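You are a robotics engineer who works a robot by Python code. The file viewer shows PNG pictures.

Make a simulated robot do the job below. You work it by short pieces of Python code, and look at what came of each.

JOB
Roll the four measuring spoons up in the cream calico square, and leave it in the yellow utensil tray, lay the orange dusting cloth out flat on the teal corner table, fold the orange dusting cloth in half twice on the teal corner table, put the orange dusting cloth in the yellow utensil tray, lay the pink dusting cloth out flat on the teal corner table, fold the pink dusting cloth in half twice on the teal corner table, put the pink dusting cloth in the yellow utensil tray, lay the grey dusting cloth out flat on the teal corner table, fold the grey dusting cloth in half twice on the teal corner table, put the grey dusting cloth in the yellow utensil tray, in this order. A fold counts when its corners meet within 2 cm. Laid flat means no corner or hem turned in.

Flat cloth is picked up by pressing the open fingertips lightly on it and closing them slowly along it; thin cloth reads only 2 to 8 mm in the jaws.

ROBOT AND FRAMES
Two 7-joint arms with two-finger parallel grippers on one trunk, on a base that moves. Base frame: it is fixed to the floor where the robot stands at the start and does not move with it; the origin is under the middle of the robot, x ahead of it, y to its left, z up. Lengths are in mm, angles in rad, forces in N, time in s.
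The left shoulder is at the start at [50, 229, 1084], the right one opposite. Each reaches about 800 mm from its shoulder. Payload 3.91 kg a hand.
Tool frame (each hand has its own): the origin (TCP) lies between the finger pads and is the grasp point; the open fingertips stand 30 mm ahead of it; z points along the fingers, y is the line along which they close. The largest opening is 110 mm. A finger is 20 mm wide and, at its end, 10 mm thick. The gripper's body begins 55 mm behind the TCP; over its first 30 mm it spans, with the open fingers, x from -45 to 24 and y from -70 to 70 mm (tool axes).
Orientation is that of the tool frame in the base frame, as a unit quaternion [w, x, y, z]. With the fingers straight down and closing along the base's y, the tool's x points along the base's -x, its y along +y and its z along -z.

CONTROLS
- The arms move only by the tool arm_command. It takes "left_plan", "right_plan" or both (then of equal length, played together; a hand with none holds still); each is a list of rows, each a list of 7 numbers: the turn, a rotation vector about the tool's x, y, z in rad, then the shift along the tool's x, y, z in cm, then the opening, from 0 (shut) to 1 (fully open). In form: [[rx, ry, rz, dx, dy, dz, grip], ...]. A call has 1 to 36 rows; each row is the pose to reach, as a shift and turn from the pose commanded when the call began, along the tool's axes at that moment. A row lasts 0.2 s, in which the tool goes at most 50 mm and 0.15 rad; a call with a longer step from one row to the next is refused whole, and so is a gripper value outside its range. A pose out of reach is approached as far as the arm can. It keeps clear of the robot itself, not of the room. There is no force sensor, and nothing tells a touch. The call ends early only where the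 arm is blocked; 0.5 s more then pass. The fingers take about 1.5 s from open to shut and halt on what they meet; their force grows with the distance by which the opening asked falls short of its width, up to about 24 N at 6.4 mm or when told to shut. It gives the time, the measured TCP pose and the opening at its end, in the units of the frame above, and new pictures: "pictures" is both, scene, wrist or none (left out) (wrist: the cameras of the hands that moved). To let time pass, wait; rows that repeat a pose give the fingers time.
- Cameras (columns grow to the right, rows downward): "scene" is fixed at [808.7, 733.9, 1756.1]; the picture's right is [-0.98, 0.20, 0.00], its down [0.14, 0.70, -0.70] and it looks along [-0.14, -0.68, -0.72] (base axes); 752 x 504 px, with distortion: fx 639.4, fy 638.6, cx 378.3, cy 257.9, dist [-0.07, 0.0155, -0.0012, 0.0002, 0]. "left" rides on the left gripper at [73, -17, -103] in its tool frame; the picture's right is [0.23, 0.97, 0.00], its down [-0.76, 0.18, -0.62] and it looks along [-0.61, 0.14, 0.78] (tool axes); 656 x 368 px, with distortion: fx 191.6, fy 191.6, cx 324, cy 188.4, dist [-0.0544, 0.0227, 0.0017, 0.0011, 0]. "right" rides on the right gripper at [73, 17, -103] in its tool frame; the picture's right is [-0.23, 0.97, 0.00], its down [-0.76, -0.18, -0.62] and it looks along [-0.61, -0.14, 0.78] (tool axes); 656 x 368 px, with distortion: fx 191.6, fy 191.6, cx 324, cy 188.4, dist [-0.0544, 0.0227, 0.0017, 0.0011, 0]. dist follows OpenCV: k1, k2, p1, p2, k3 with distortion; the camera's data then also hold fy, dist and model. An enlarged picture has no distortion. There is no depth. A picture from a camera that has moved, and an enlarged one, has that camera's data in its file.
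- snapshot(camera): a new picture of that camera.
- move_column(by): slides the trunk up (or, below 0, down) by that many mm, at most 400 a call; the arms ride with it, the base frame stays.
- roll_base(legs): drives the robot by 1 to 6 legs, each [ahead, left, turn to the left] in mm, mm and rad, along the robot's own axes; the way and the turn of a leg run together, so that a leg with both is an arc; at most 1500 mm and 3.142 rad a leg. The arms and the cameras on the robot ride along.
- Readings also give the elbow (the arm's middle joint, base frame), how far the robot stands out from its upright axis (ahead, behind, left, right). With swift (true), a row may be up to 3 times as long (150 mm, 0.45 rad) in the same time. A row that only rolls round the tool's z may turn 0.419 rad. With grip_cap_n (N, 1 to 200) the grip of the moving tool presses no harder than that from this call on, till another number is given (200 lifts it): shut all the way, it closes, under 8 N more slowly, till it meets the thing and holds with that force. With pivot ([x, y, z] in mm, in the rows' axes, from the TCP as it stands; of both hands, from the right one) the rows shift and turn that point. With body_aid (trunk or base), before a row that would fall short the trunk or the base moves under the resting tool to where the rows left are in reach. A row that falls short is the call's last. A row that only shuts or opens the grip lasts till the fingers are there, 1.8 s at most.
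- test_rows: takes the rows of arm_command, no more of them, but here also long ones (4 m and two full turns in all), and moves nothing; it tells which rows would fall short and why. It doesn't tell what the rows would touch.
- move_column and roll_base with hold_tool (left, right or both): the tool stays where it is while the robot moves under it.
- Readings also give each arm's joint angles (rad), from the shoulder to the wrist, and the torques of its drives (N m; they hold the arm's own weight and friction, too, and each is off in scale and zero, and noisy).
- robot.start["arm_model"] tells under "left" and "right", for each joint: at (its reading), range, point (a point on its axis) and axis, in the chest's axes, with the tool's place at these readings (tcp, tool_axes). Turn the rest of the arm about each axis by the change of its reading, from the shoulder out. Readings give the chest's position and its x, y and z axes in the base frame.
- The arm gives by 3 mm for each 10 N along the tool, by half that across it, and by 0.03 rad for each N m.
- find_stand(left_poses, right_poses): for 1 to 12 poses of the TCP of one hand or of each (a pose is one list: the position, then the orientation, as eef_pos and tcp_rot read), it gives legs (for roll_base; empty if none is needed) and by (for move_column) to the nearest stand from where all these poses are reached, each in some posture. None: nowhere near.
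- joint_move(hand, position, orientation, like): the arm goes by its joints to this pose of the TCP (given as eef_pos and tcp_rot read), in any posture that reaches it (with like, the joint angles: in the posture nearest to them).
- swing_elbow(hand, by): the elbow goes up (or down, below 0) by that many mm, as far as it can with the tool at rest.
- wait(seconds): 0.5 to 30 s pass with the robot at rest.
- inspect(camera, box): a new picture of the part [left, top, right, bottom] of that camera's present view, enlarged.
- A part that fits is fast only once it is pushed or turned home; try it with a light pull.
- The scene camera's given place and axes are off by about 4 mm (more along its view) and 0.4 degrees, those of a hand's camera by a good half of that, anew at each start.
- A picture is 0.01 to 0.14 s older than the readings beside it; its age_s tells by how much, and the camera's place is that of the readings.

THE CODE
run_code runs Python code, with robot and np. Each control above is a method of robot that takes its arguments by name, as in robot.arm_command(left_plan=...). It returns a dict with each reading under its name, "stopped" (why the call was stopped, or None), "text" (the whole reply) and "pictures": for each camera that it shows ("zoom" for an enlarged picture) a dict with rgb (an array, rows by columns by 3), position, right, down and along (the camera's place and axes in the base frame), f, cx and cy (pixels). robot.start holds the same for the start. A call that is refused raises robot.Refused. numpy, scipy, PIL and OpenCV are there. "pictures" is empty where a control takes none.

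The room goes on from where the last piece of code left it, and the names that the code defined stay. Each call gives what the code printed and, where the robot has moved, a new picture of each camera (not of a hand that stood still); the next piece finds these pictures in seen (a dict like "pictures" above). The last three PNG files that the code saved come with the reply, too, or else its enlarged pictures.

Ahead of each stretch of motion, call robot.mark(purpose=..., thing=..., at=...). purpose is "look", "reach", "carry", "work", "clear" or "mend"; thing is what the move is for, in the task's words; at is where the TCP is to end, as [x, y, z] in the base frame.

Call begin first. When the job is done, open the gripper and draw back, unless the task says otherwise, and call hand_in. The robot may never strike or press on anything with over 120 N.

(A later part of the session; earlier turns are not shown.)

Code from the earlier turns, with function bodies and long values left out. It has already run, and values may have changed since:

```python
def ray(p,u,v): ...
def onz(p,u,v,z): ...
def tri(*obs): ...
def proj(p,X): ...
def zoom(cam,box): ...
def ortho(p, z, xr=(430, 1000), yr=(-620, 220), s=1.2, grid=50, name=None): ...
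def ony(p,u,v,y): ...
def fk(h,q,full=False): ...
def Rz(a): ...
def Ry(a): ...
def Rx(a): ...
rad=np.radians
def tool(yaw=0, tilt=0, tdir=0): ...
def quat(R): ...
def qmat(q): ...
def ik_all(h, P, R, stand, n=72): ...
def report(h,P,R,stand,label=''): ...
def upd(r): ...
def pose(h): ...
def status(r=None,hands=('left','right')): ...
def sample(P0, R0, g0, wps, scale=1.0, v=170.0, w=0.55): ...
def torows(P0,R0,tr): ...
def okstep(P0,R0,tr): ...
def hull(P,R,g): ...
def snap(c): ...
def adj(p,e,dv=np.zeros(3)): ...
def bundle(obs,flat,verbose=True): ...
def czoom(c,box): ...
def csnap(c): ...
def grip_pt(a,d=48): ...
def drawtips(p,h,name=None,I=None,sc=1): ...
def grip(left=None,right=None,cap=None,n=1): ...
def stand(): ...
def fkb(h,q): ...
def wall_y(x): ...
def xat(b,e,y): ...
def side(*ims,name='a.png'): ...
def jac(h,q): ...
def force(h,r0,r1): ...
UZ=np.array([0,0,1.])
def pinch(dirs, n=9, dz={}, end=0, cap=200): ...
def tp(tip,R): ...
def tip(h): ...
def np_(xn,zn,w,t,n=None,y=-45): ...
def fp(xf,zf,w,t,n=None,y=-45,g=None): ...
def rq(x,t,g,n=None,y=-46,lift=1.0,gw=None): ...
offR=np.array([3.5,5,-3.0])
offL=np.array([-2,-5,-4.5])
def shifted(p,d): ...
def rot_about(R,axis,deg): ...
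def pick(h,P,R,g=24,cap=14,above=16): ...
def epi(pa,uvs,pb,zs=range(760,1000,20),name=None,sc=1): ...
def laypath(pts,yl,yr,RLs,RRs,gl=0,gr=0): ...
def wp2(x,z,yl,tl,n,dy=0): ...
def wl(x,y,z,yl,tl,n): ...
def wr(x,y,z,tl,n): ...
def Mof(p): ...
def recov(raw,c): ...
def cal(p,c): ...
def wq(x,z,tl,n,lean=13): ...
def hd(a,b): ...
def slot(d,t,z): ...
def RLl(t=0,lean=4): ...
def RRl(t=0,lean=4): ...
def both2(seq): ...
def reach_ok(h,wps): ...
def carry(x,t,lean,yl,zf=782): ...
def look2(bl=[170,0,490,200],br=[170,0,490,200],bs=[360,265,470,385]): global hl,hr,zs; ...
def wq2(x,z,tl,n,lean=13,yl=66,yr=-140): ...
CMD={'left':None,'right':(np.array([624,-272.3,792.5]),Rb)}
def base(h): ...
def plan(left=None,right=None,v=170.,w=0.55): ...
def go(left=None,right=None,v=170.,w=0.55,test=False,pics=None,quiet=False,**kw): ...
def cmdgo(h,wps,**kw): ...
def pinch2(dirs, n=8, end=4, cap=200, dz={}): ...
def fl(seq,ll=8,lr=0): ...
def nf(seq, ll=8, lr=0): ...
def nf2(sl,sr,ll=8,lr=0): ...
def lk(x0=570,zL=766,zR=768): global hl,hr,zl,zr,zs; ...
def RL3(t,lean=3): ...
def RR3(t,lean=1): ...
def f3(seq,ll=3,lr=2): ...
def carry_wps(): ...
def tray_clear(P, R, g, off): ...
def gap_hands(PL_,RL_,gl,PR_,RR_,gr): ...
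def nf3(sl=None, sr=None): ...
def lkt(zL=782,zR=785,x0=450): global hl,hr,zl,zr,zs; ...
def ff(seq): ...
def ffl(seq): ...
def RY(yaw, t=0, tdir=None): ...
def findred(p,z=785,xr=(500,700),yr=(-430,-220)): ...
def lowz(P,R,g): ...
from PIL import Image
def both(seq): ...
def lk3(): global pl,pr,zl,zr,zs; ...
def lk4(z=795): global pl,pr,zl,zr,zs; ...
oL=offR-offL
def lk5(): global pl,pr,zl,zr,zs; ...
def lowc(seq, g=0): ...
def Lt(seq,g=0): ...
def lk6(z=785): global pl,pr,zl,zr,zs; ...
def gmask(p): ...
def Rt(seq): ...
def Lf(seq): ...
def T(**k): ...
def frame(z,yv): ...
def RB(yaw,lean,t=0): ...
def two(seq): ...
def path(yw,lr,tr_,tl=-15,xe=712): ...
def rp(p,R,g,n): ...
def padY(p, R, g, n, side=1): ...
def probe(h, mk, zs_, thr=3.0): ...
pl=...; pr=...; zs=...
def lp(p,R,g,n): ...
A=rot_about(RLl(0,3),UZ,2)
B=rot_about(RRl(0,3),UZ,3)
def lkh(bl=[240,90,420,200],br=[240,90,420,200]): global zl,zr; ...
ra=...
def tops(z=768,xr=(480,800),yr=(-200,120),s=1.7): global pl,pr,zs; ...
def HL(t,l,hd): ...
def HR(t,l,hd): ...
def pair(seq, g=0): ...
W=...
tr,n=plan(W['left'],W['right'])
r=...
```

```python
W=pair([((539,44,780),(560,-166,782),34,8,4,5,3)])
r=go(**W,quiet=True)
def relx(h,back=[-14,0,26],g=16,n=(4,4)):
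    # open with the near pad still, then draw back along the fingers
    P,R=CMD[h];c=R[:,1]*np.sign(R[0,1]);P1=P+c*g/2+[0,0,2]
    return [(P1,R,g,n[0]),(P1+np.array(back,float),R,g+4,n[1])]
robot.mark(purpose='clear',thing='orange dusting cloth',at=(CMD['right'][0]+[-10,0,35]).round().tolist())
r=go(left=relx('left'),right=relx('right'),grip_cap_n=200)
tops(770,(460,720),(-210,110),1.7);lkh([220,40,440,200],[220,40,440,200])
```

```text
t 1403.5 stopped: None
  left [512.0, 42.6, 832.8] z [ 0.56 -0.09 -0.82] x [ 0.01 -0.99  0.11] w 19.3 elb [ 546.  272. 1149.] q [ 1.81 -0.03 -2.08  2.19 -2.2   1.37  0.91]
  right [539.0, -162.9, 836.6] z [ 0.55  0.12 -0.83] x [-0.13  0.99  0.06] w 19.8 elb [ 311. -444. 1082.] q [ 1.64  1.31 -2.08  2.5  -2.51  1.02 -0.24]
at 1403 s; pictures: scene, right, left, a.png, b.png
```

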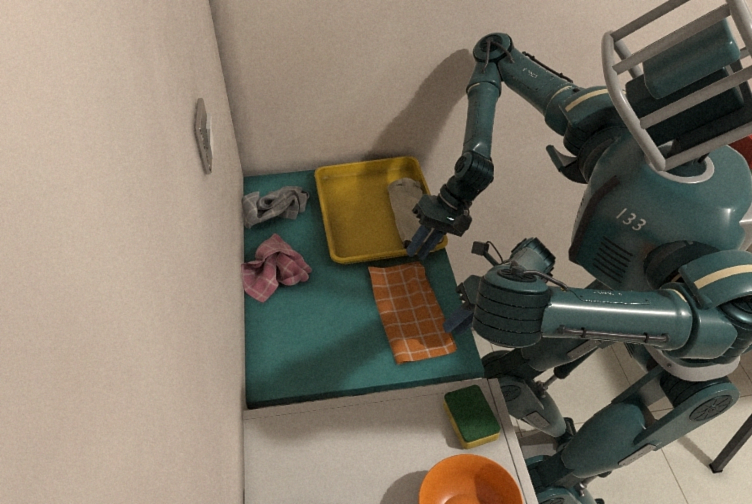

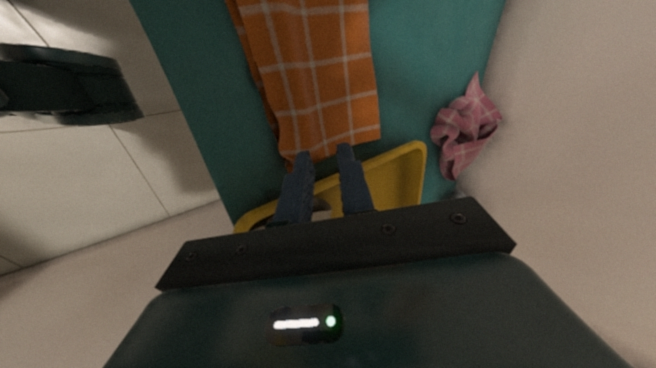

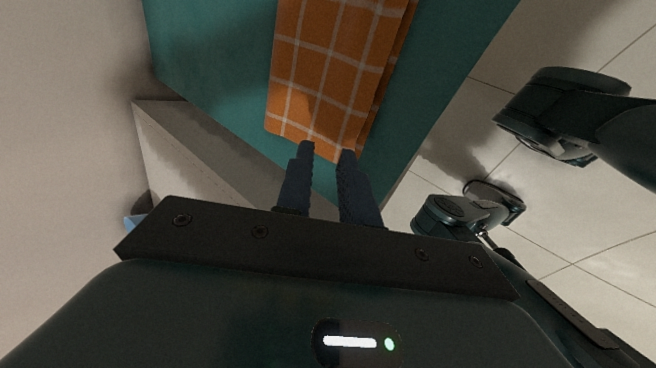

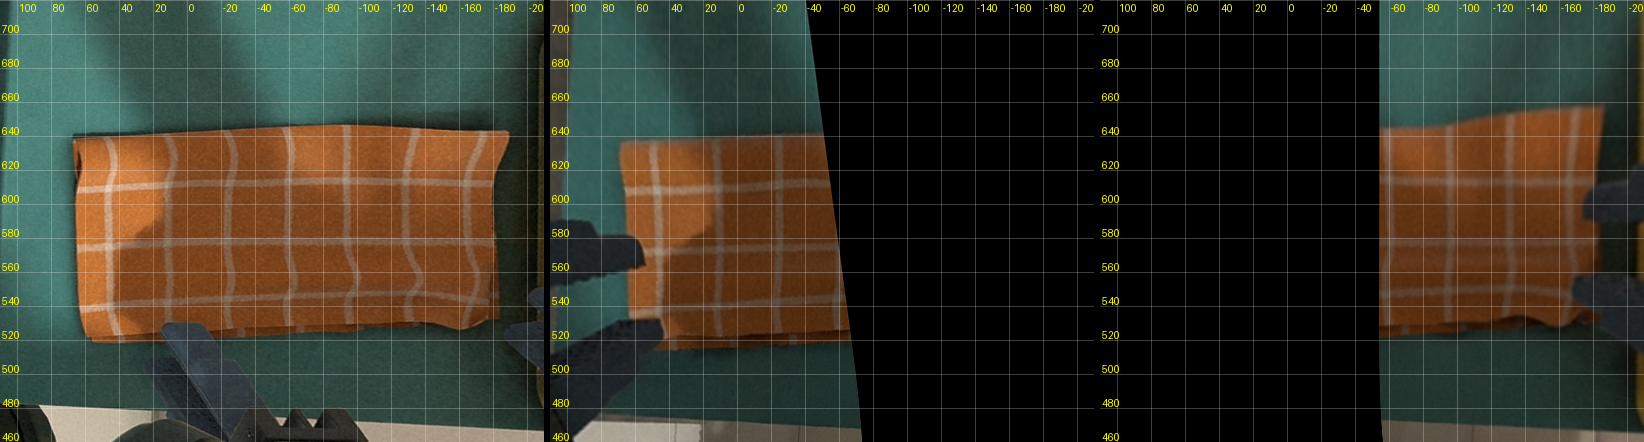

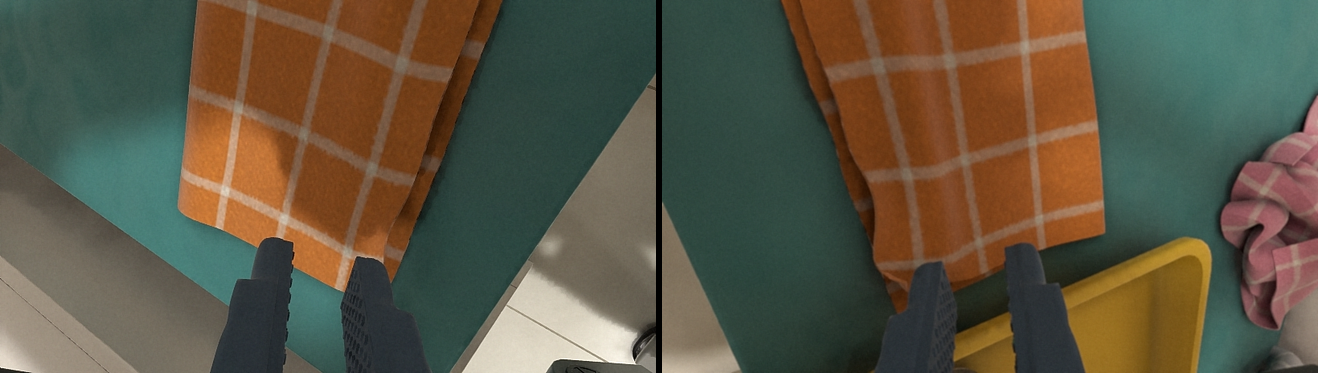

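```python
z1=czoom('scene',[395,255,435,290]);z2=czoom('scene',[425,330,465,365]);side(z1['rgb'],z2['rgb'],name='z.png')
zr=czoom('right',[255,120,335,185]);Image.fromarray(zr['rgb']).save('r.png')
```

```text
at 1403 s; pictures: z.png, r.png
```

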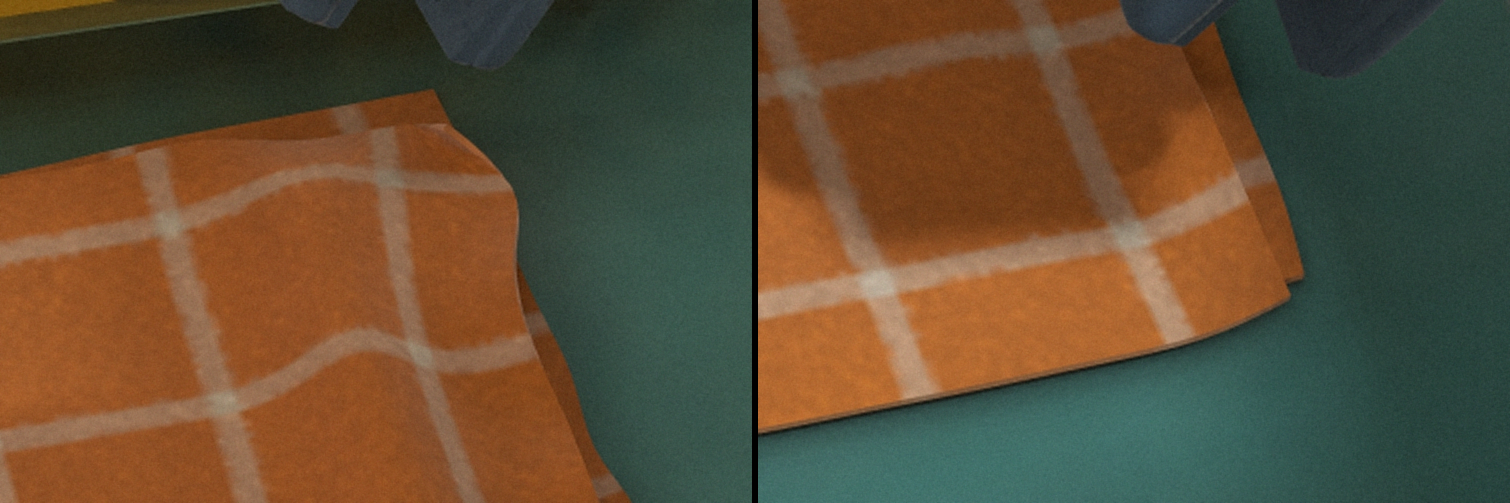

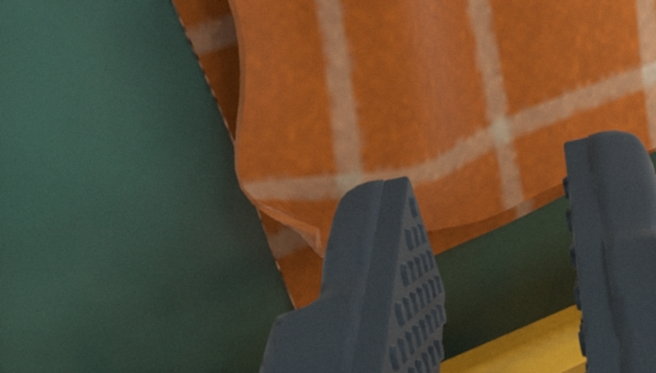

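```python
def HY(hd,lean=0,t=0): return rot_about(rot_about(tool(hd),[np.cos(rad(hd)),np.sin(rad(hd)),0],lean),[-np.sin(rad(hd)),np.cos(rad(hd)),0],-t)
B=HY(3)
AP=tool(70,20,-60)
W=dict(left=[lp([520,120,880],HL(25,15,0),20,5),lp([540,260,930],AP,20,7)],right=[rp([560,-120,825],HR(18,3,25),24,5),rp([566,-10,820],HY(-25),30,8),rp([566,60,785],B,30,5),rp([566,60,770],B,30,3)])
tr,n=plan(W['left'],W['right']);print(min(gap_hands(a[0]+oL,a[1],a[2],b[0],b[1],b[2])[0] for a,b in zip(tr['left'],tr['right'])))
robot.mark(purpose='reach',thing='orange dusting cloth (left end)',at=W['right'][-1][0].round().tolist())
if go(**W,test=True):
    r=go(**W);ra=r
    zr=czoom('right',[220,60,440,200]);a=ortho(zr,766,(510,600),(20,100),5,grid=10);side(zr['rgb'],a,name='b.png')
```

```text
56.7
left rows 21 min tip z 805 body z 844 max x 606 y -31..369
right rows 21 min tip z 770 body z 846 max x 641 y -229..132
left hand would fall short: row 6, 7 (row 6: joint 4 at its end (1 is at the shoulder); short by 9.0 mm and 0.017 rad; another posture of the arm reaches the last pose; with body_aid the robot looks for a place from which the rows are in reach)
at 1403 s; pictures: scene
```

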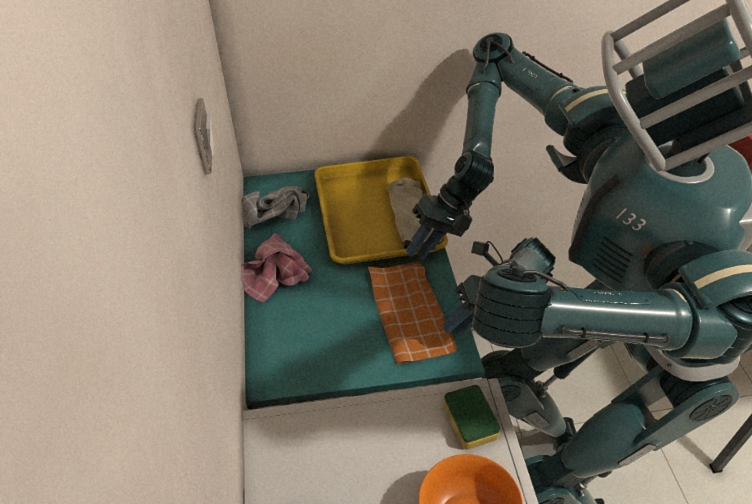

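```python
W['left']=[lp([530,120,870],HL(14,15,0),20,5),(np.array([500,225,975.]),tool(70),20,8)]
tr,n=plan(W['left'],W['right']);print(min(gap_hands(a[0]+oL,a[1],a[2],b[0],b[1],b[2])[0] for a,b in zip(tr['left'],tr['right'])))
if go(**W,test=True):
    r=go(**W);ra=r
    zr=czoom('right',[220,60,440,200]);a=ortho(zr,766,(510,600),(20,100),5,grid=10);side(zr['rgb'],a,name='b.png')
```

```text
56.8
left rows 21 min tip z 804 body z 844 max x 586 y -30..291
right rows 21 min tip z 770 body z 846 max x 641 y -229..132
every row is in reach
t 1407.9 stopped: None
  left [500.2, 225.4, 975.3] z [-0.01 -0.   -1.  ] x [-0.35 -0.94  0.  ] w 19.3 elb [ 439.  515. 1218.] q [ 2.22  0.81 -1.95  2.31 -1.16  1.37 -0.51]
  right [566.2, 61.0, 800.0] z [-0. -0. -1.] x [-1.   -0.05  0.  ] w 29.9 elb [ 528. -215. 1102.] q [ 1.65  0.24 -1.96  1.8  -1.58  1.19 -1.69]
at 1408 s; pictures: scene, right, left, b.png
```

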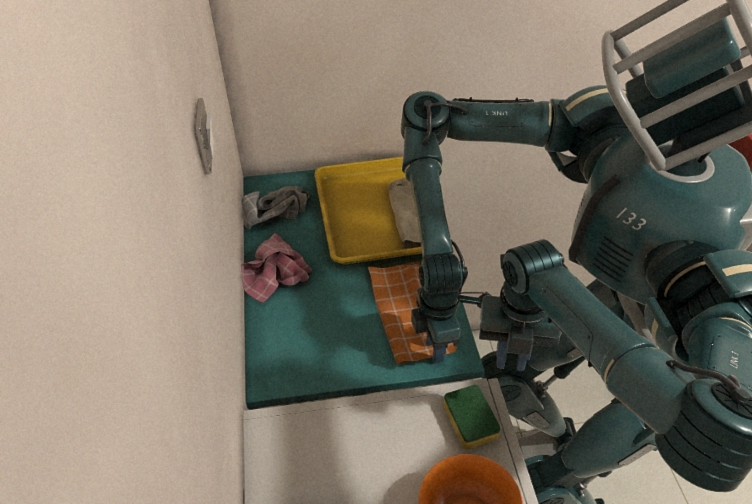

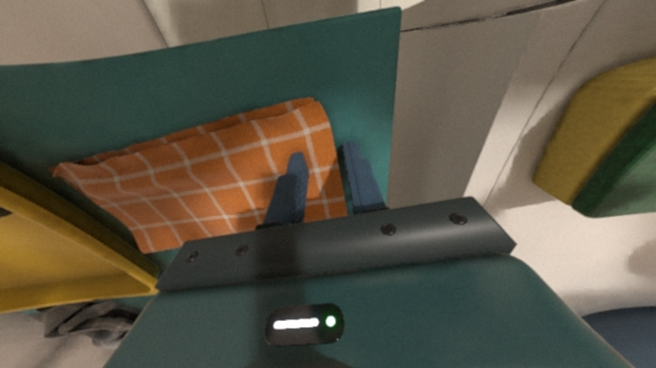

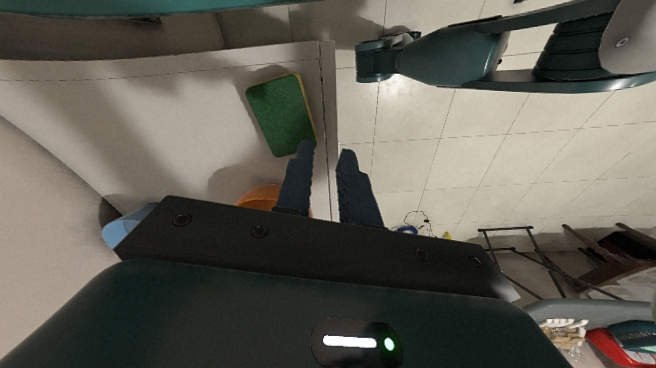

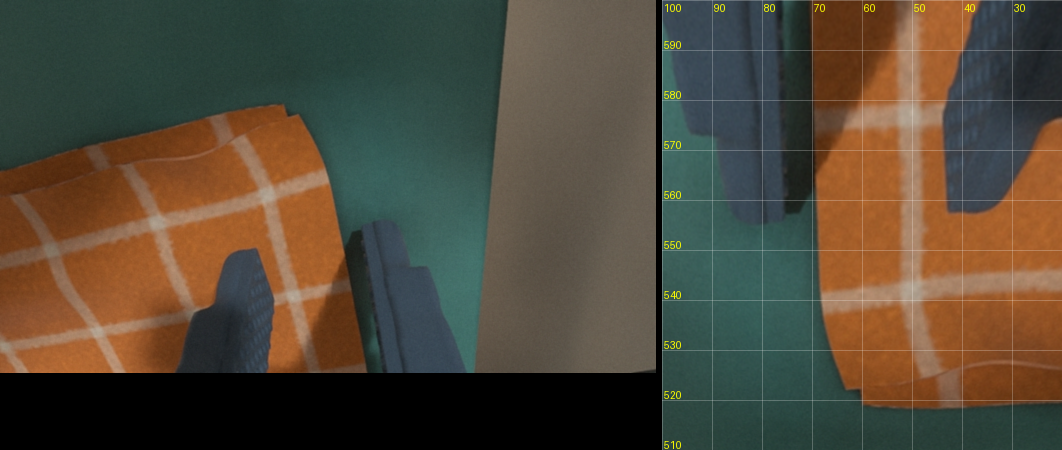

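```python
r=go(right=[rp([565,56,768],B,32,2),rp([565,56,762],B,32,3)],grip_cap_n=200)
print(force('right',ra,r).round(1))
r=pinch2({'right':[0,-0.1,0]},n=8,end=5.5,cap=200)
r=go(right=[(CMD['right'][0]+[0,0,5],B,0,4),(CMD['right'][0]+[0,-3,20],B,0,3)],grip_cap_n=8)
zr=czoom('right',[220,60,440,200]);zs=czoom('scene',[385,320,475,380]);side(zr['rgb'],zs['rgb'],name='b.png')
```

```text
t 1409.5 stopped: None
  right [565.6, 56.9, 794.9] z [ 0.   -0.01 -1.  ] x [-1.   -0.05 -0.  ] w 32.0 elb [ 527. -218. 1099.] q [ 1.64  0.25 -1.97  1.8  -1.6   1.18 -1.69]
[-0.1 -0.8  8.5]
t 1412.8 stopped: None
  right [565.4, 55.5, 795.5] z [ 0.  0. -1.] x [-1.   -0.05 -0.  ] w 5.5 elb [ 527. -219. 1103.] q [ 1.65  0.26 -1.98  1.81 -1.6   1.17 -1.69]
t 1414.8 stopped: None
  right [564.9, 51.4, 812.8] z [-0.  0. -1.] x [-1.   -0.05  0.  ] w 2.8 elb [ 524. -226. 1112.] q [ 1.68  0.28 -1.96  1.84 -1.56  1.2  -1.7 ]
at 1415 s; pictures: scene, right, b.png
```

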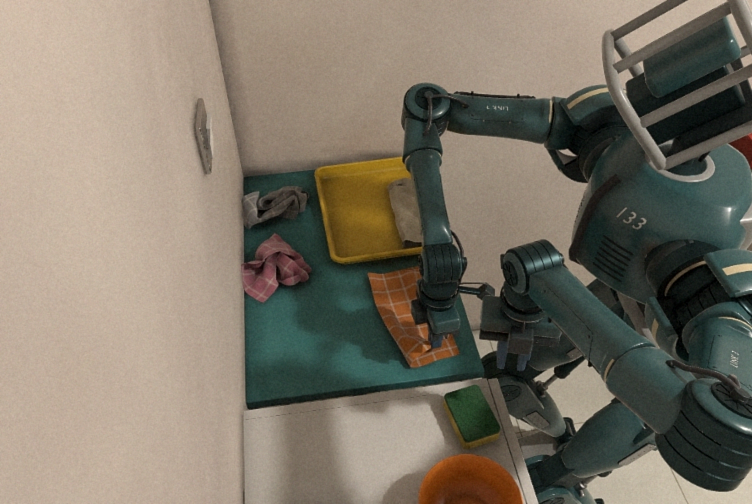

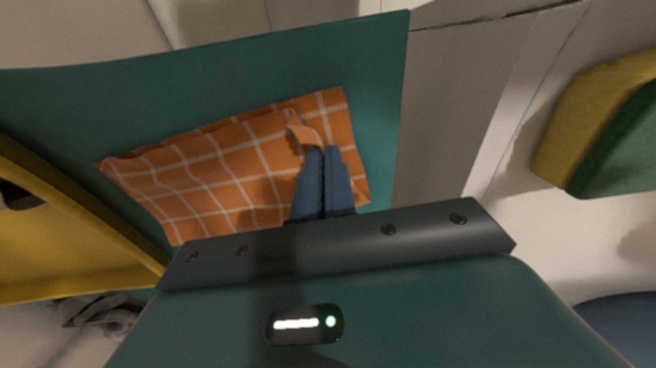

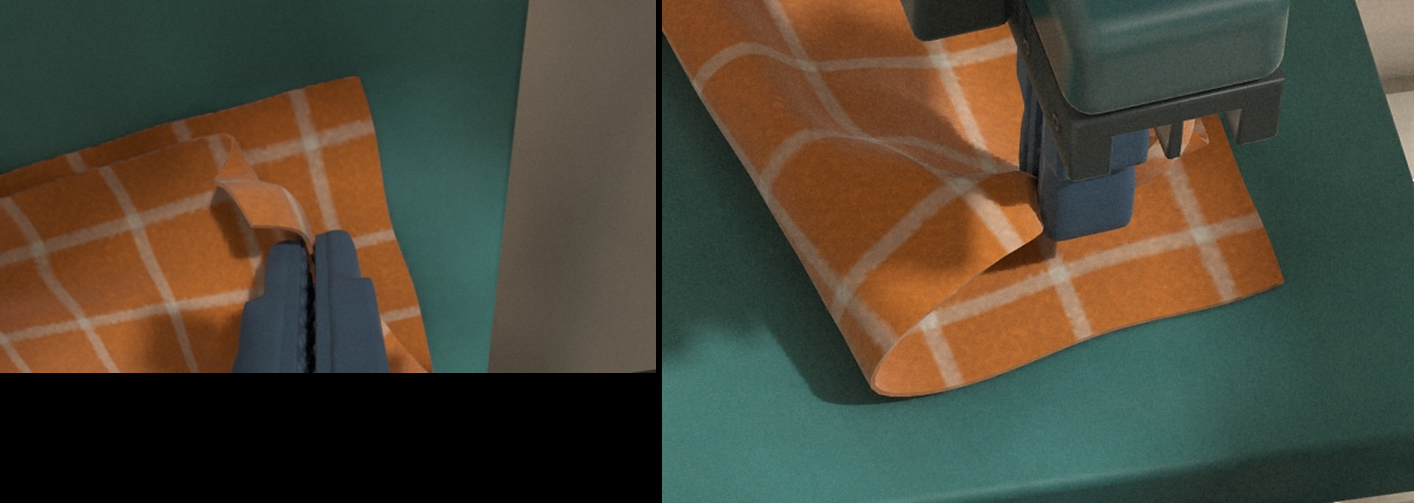

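```python
pr=csnap('right');zs=czoom('scene',[350,250,480,385])
a=ortho(shifted(zs,offR),765,(490,680),(-200,110),2.6,grid=10);b=ortho(zr,765,(490,680),(-40,110),2.6,grid=10);side(a,b,name='a.png')
z2=czoom('right',[270,90,370,170]);Image.fromarray(z2['rgb']).save('r.png')
```

```text
at 1415 s; pictures: a.png, r.png
```

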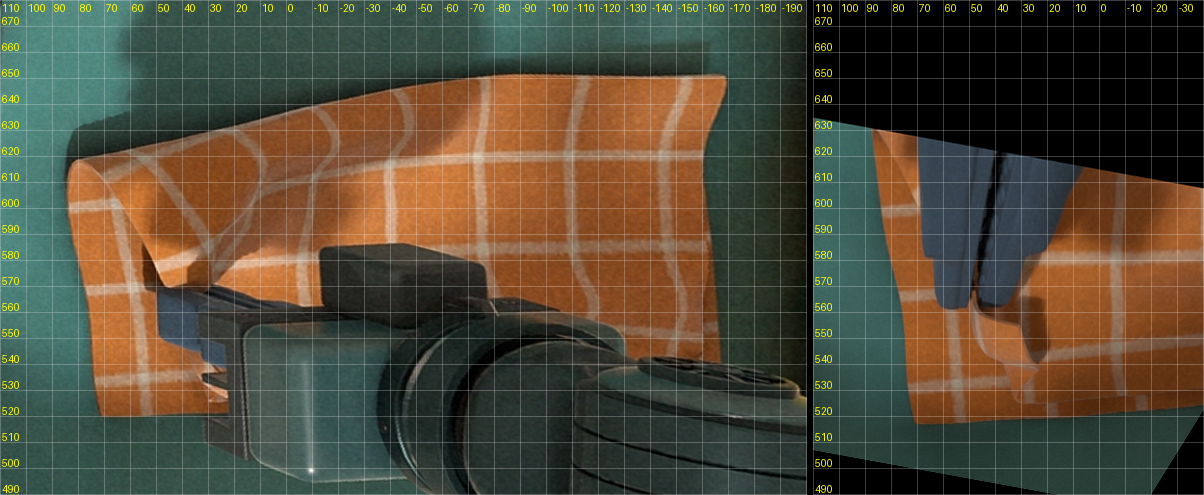

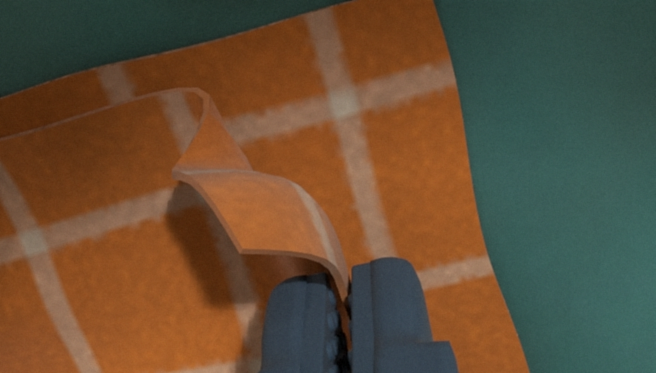

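```python
robot.mark(purpose='mend',thing='orange dusting cloth (top layer)',at=[565,70,800])
B2=HY(4,-30)
W=dict(right=[rp([564,58,776],B2,0,6),padY([564,59,777],B2,16,4),padY([564,78,800],HY(4,-25),26,5)])
print([lowz(*w[:3]).round() for w in W['right']],hull(*W['right'][-1][:3])[1][:,1].max(),[gap_hands(CMD['left'][0]+oL,CMD['left'][1],20,*w[:3])[0] for w in W['right']])
hb=hull(*W['right'][1][:3])[1];print(hb[hb[:,1]>140].round())
ok=go(**W,test=True)
```

```text
[np.float64(771.0), np.float64(772.0), np.float64(796.0)] 200.12695071045965 [13.3, 11.5, 9.8]
[[602. 158. 820.]
 [601. 173. 846.]
 [600. 196. 885.]
 [533. 153. 820.]
 [532. 168. 846.]
 [531. 191. 885.]
 [503. 144. 867.]
 [502. 163. 900.]
 [466. 141. 867.]
 [465. 160. 900.]]
right rows 15 min tip z 770 body z 815 max x 613 y -15..201
every row is in reach
at 1415 s; pictures: scene
```

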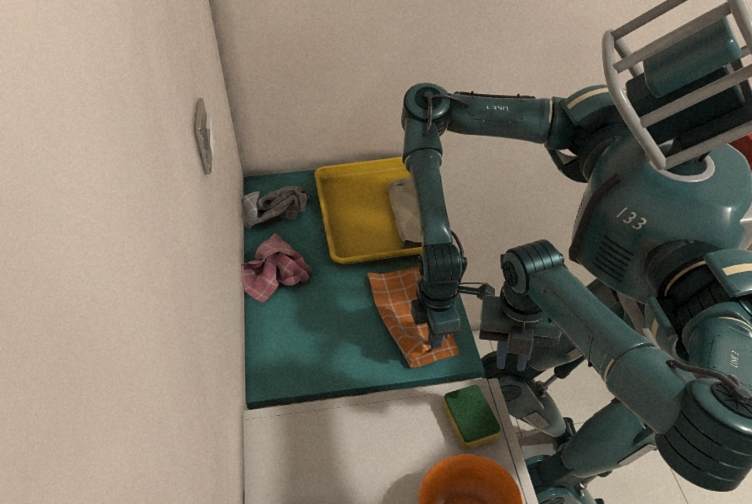

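```python
B2=HY(4,-17)
W=dict(right=[rp([564,58,775],B2,0,7),padY([564,59,775],B2,16,4),padY([564,78,796],B2,26,5)],left=[(np.array([520,305,990.]),tool(70),20,6)])
tr,n=plan(W['left'],W['right']);print(min(gap_hands(a[0]+oL,a[1],a[2],b[0],b[1],b[2])[0] for a,b in zip(tr['left'],tr['right'])))
if go(**W,test=True):
    r=go(**W,grip_cap_n=200)
    zr=czoom('right',[200,40,460,200]);a=ortho(zr,766,(500,620),(-20,100),4,grid=10);side(zr['rgb'],a,name='b.png')
    zs=czoom('scene',[350,250,480,385]);Image.fromarray(zs['rgb']).save('z.png')
```

```text
58.5
left rows 16 min tip z 947 body z 1032 max x 601 y 134..371
right rows 16 min tip z 772 body z 836 max x 613 y -18..182
every row is in reach
t 1418.8 stopped: None
  left [520.5, 305.3, 990.2] z [-0.  0. -1.] x [-0.35 -0.94  0.  ] w 19.3 elb [ 382.  572. 1185.] q [ 2.29  1.08 -2.01  2.28 -1.19  1.53 -0.77]
  right [564.4, 75.5, 828.9] z [ 0.02 -0.29 -0.96] x [-1.   -0.07  0.  ] w 26.2 elb [ 533. -145. 1127.] q [ 1.73  0.02 -1.97  1.66 -1.46  1.46 -1.66]
at 1419 s; pictures: scene, right, left, b.png, z.png
```

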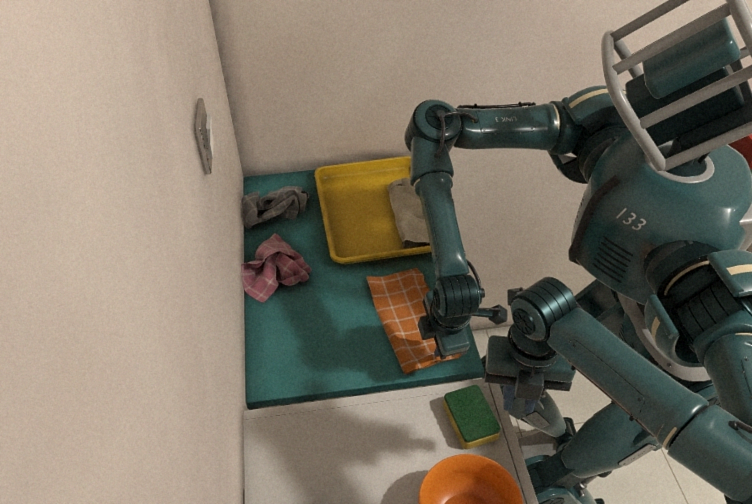

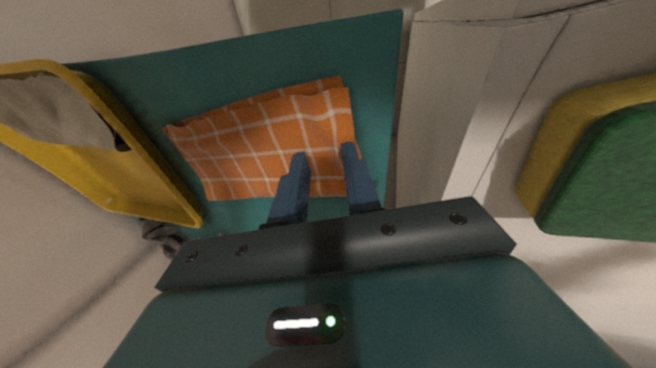

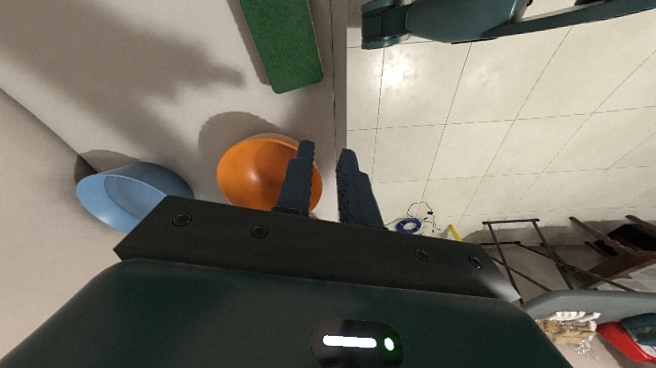

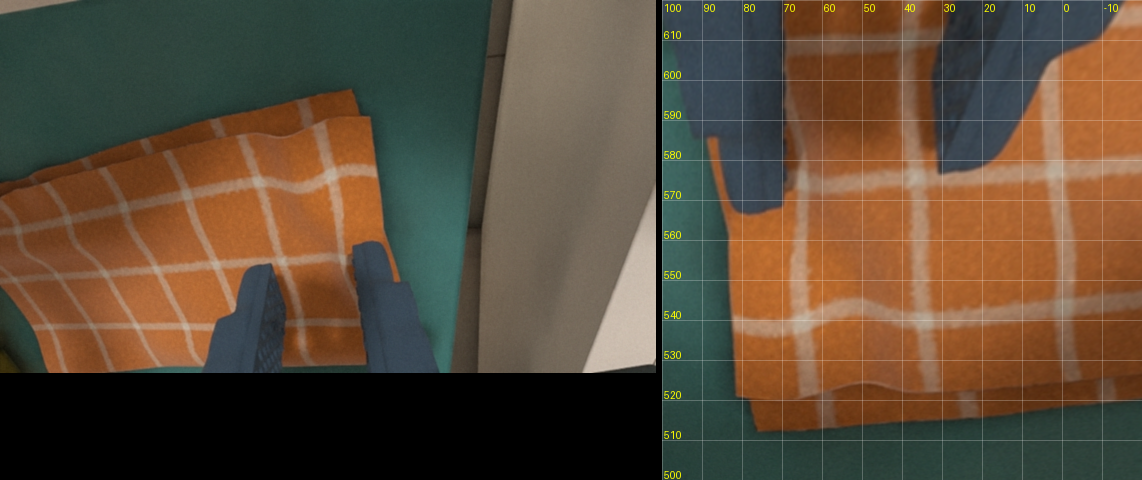

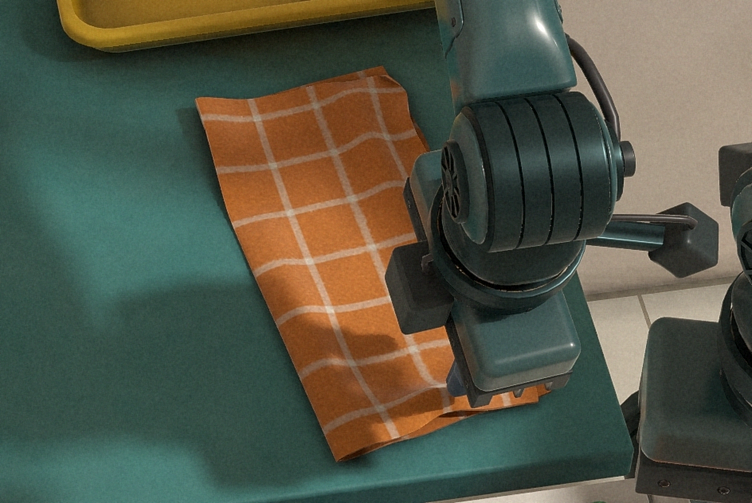

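```python
B=HY(6)
robot.mark(purpose='reach',thing='orange dusting cloth (left end)',at=[558,58,792])
r=go(right=[rp([558,59,785],B,29,4),rp([558,58,769],B,29,3)],grip_cap_n=200);ra=r
zr=czoom('right',[220,60,440,200]);a=ortho(zr,766,(510,600),(20,100),4,grid=10)
r=go(right=[rp([558,58,762],B,29,3)],grip_cap_n=200,quiet=True)
print(force('right',ra,r).round(1))
r=pinch2({'right':[0,0,0]},n=7,end=12,cap=200)
z2=czoom('right',[220,60,440,200]);side(a,z2['rgb'],name='b.png')
```

```text
t 1420.6 stopped: None
  right [557.5, 58.8, 799.3] z [-0.  0. -1.] x [-0.99 -0.11 -0.  ] w 29.2 elb [ 527. -218. 1104.] q [ 1.66  0.25 -1.98  1.84 -1.59  1.18 -1.72]
[-1.4 -3.1 12. ]
t 1425.2 stopped: None
  right [558.6, 59.7, 795.7] z [ 0.    0.01 -1.  ] x [-0.99 -0.11 -0.  ] w 10.8 elb [ 527. -218. 1101.] q [ 1.65  0.25 -1.98  1.83 -1.6   1.17 -1.72]
at 1425 s; pictures: scene, right, b.png
```

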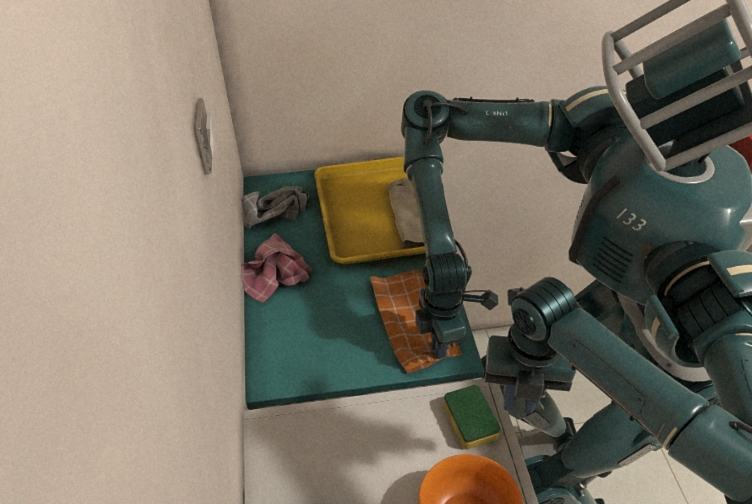

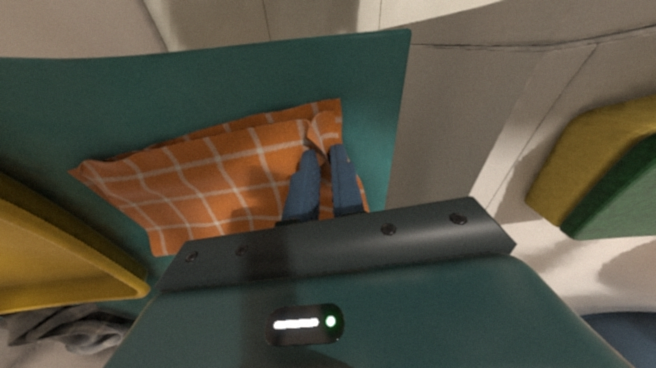

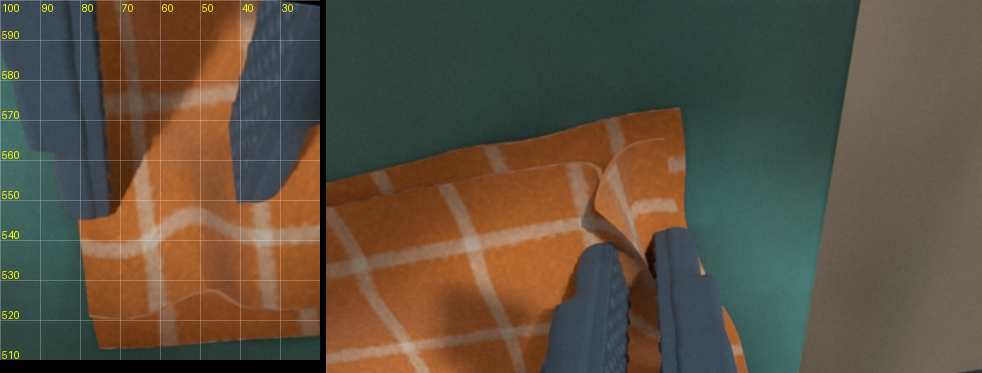

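```python
robot.mark(purpose='mend',thing='orange dusting cloth (left end)',at=[558,68,800])
B2=HY(6,-2.5)
r=go(right=[rp([558,58,762.5],B,27,5),rp([558,62,772],B,32,2),rp([558,68,773],B2,36,2)],grip_cap_n=200)
zr=czoom('right',[220,60,440,200]);a=ortho(zr,766,(500,600),(20,110),4,grid=10);side(a,zr['rgb'],name='b.png')
```

```text
t 1427.5 stopped: None
  right [558.2, 70.3, 803.7] z [ 0.01 -0.04 -1.  ] x [-0.99 -0.11 -0.  ] w 36.1 elb [ 530. -199. 1107.] q [ 1.67  0.19 -1.97  1.8  -1.57  1.22 -1.7 ]
at 1428 s; pictures: scene, right, b.png
```

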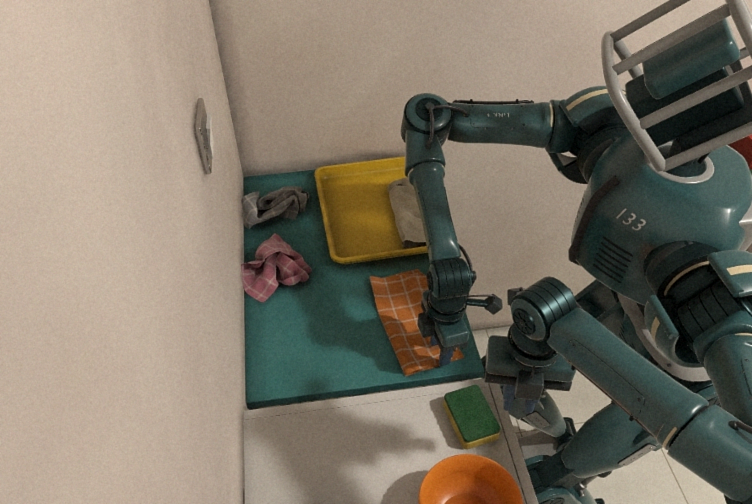

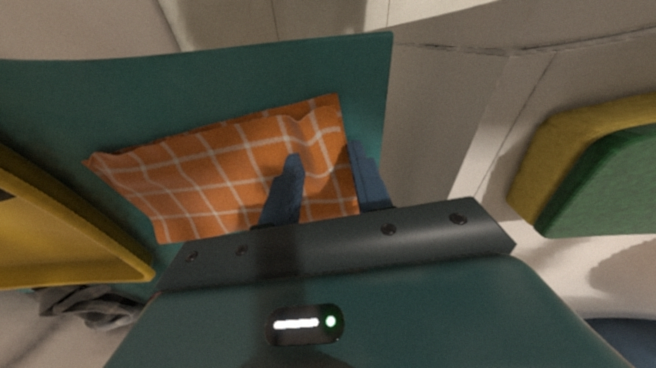

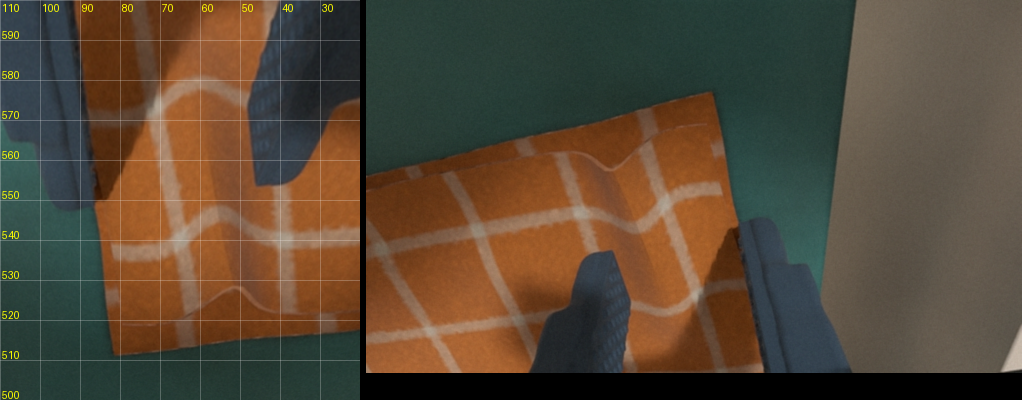

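```python
r=go(right=[rp([558,73,770],B2,32,3)],grip_cap_n=200,quiet=True);ra=r
r=go(right=[rp([558,73,761.5],B2,32,3)],quiet=True);print(force('right',ra,r).round(1))
B3=HY(6,-4.5)
r=go(right=[rp([558,66,761.5],B3,9,9)])
z2=czoom('right',[240,70,420,190]);zs=czoom('scene',[400,330,475,385]);side(z2['rgb'],zs['rgb'],name='b.png')
```

```text
[ 0.5  0.6 11.2]
t 1431.9 stopped: None
  right [558.5, 70.7, 794.6] z [ 0.01 -0.08 -1.  ] x [-0.99 -0.11  0.  ] w 9.2 elb [ 532. -190. 1103.] q [ 1.66  0.16 -1.98  1.78 -1.58  1.24 -1.69]
at 1432 s; pictures: scene, right, b.png
```

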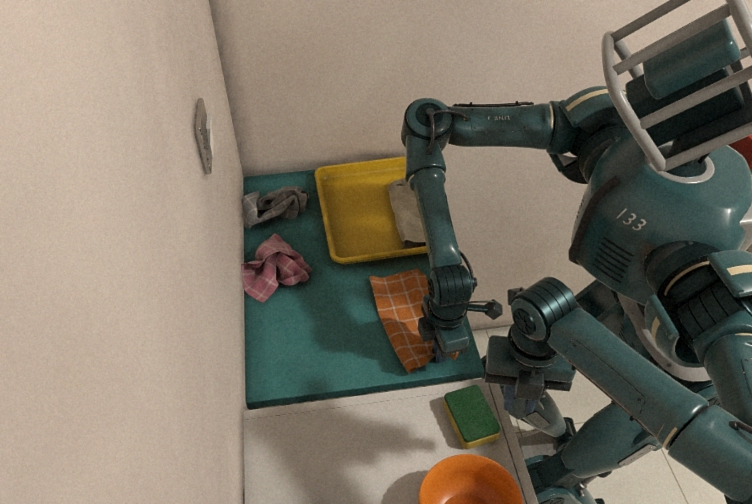

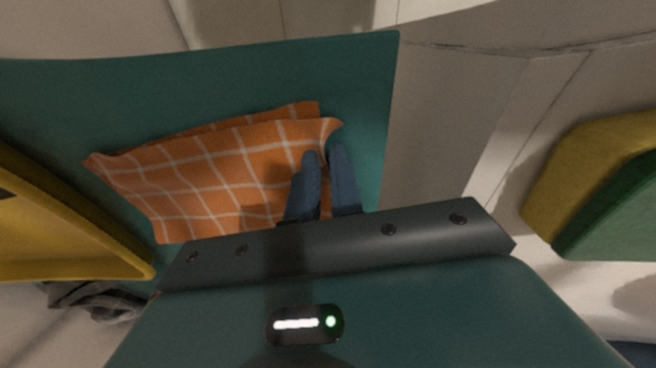

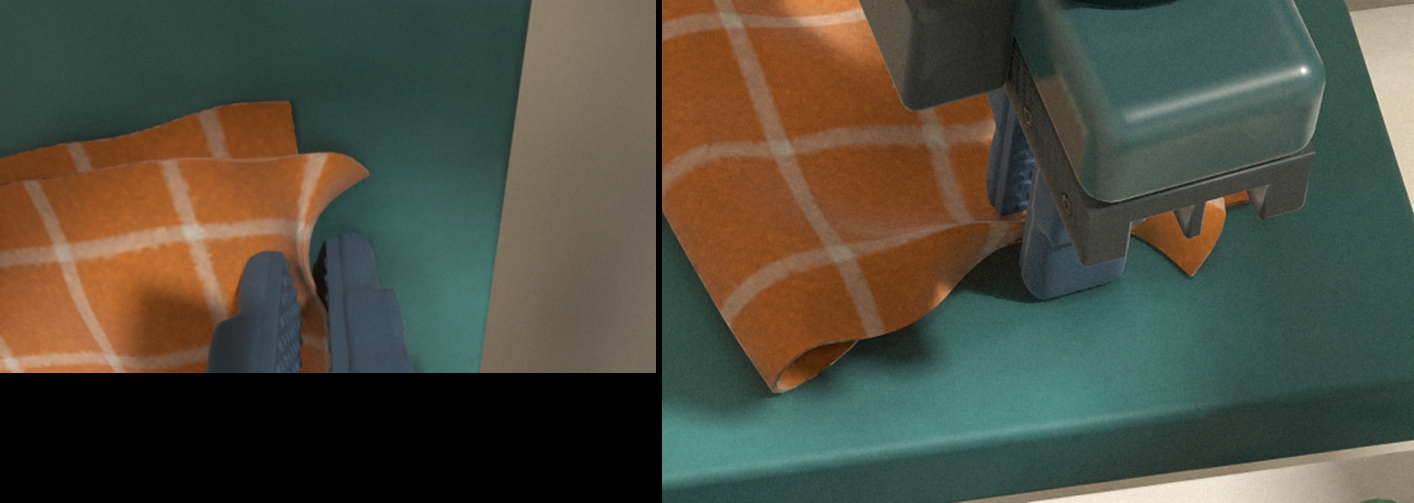

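```python
r=go(right=[rp([558,74,763],HY(6,-2),30,5),rp([558,76,790],HY(6,-2),36,4)],grip_cap_n=200)
zr=czoom('right',[60,40,440,260]);a=ortho(zr,766,(490,660),(-170,110),3,grid=10)
zs=czoom('scene',[350,250,480,385]);b=ortho(shifted(zs,offR),766,(490,660),(-170,110),3,grid=10);side(a,b,name='a.png')
Image.fromarray(zr['rgb']).resize((1312,746),Image.LANCZOS).save('r.png')
```

```text
t 1434.0 stopped: None
  right [558.1, 77.7, 820.2] z [ 0.   -0.03 -1.  ] x [-0.99 -0.1  -0.  ] w 35.6 elb [ 530. -197. 1114.] q [ 1.69  0.19 -1.93  1.8  -1.54  1.25 -1.7 ]
at 1434 s; pictures: scene, right, a.png, r.png
```

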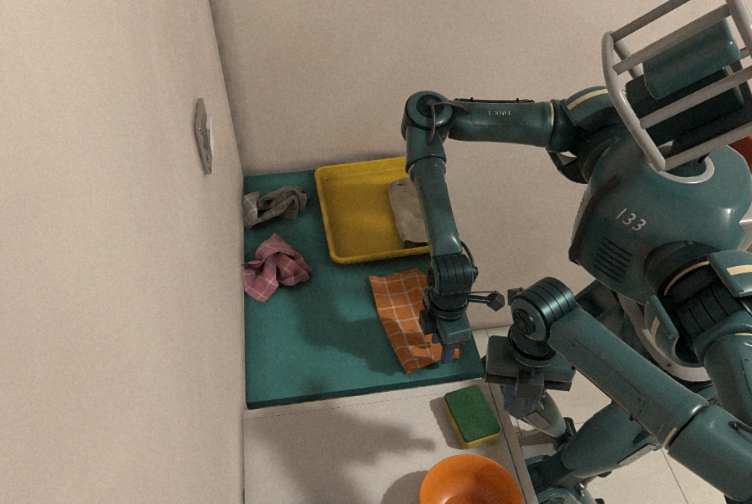

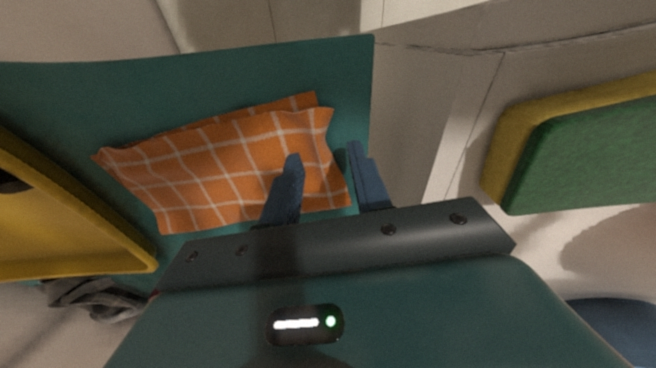

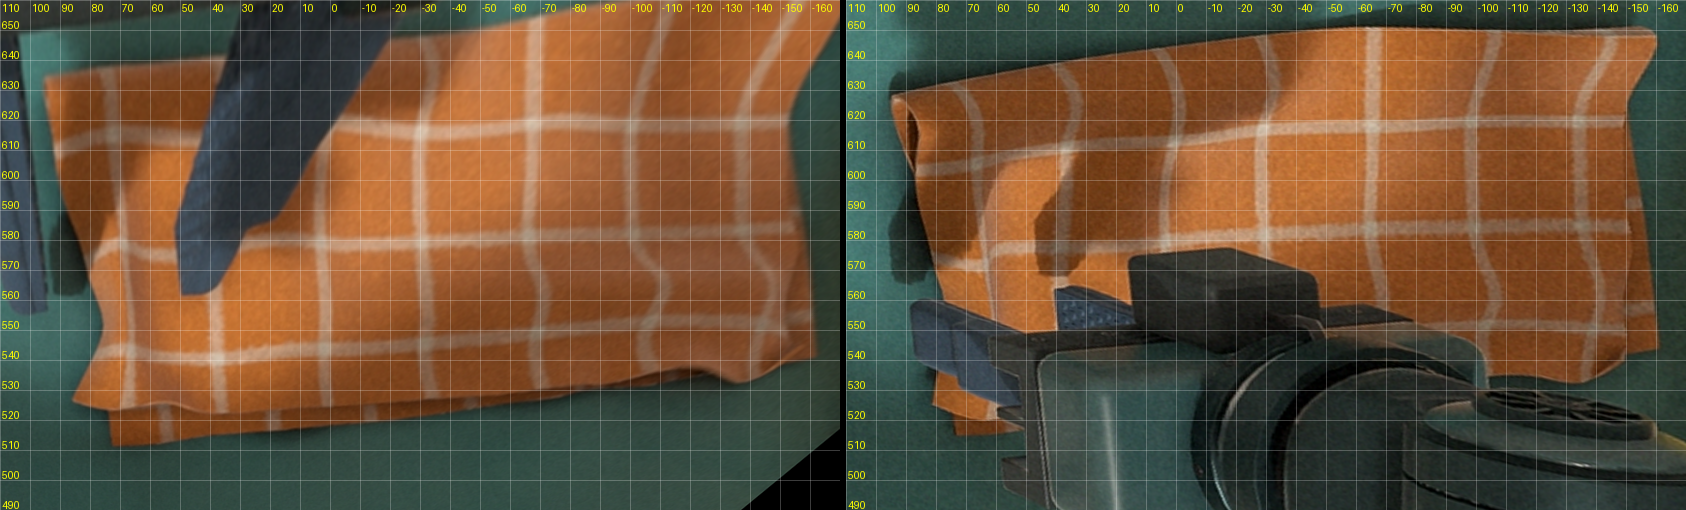

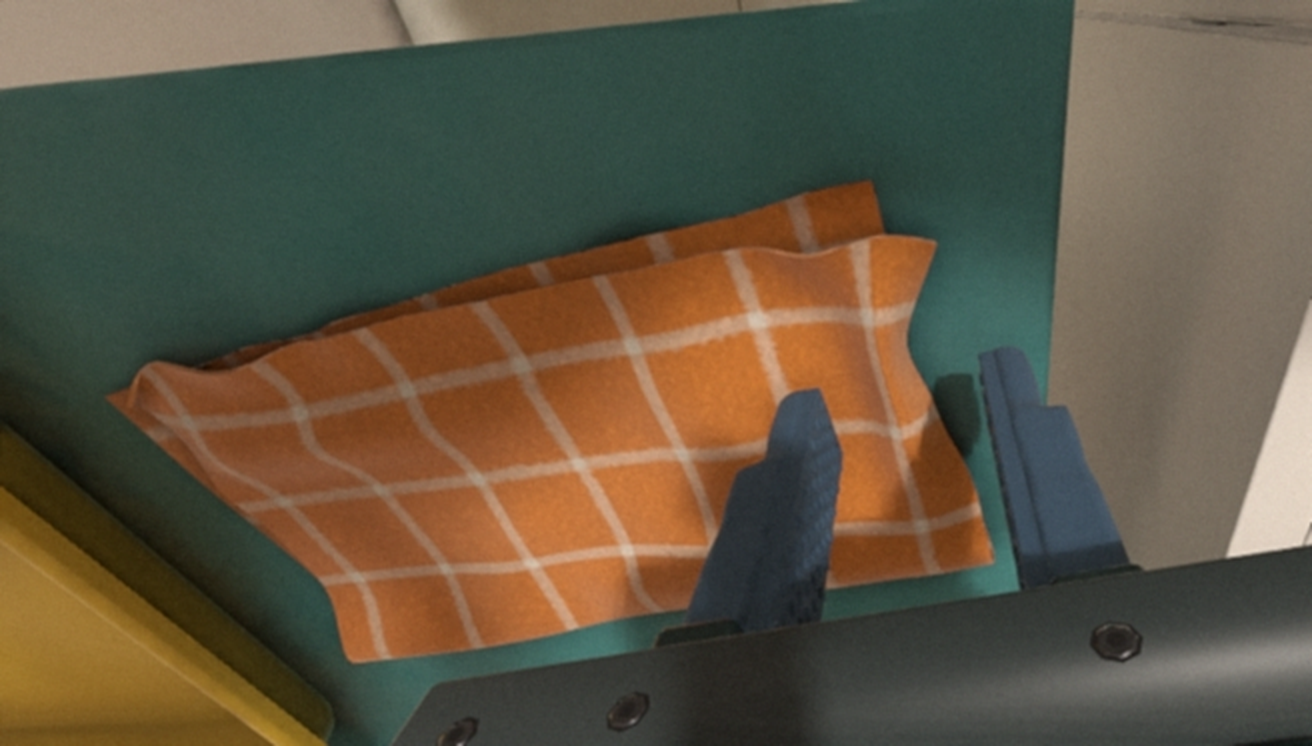

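```python
B=HY(4)
r=go(right=[rp([537,78,775],B,27,4),rp([537,78,764.3],B,27,3)],grip_cap_n=200,quiet=True)
r=pinch2({'right':[0,-0.5,0]},n=6,end=4.5,cap=200)
r=go(right=[(CMD['right'][0]+[0,0,4],B,0,4),(CMD['right'][0]+[-2,-3,14],B,0,2)],grip_cap_n=6)
z2=czoom('right',[240,70,420,190]);Image.fromarray(z2['rgb']).save('r.png')
```

```text
t 1437.7 stopped: None
  right [537.0, 68.5, 796.0] z [-0.  0. -1.] x [-1.   -0.07 -0.  ] w 4.6 elb [ 529. -209. 1103.] q [ 1.66  0.22 -1.98  1.89 -1.61  1.17 -1.6 ]
t 1439.6 stopped: None
  right [534.9, 64.3, 808.7] z [-0.  0. -1.] x [-1.   -0.06  0.  ] w 2.3 elb [ 527. -215. 1111.] q [ 1.68  0.24 -1.96  1.92 -1.59  1.18 -1.59]
at 1440 s; pictures: scene, right, r.png
```

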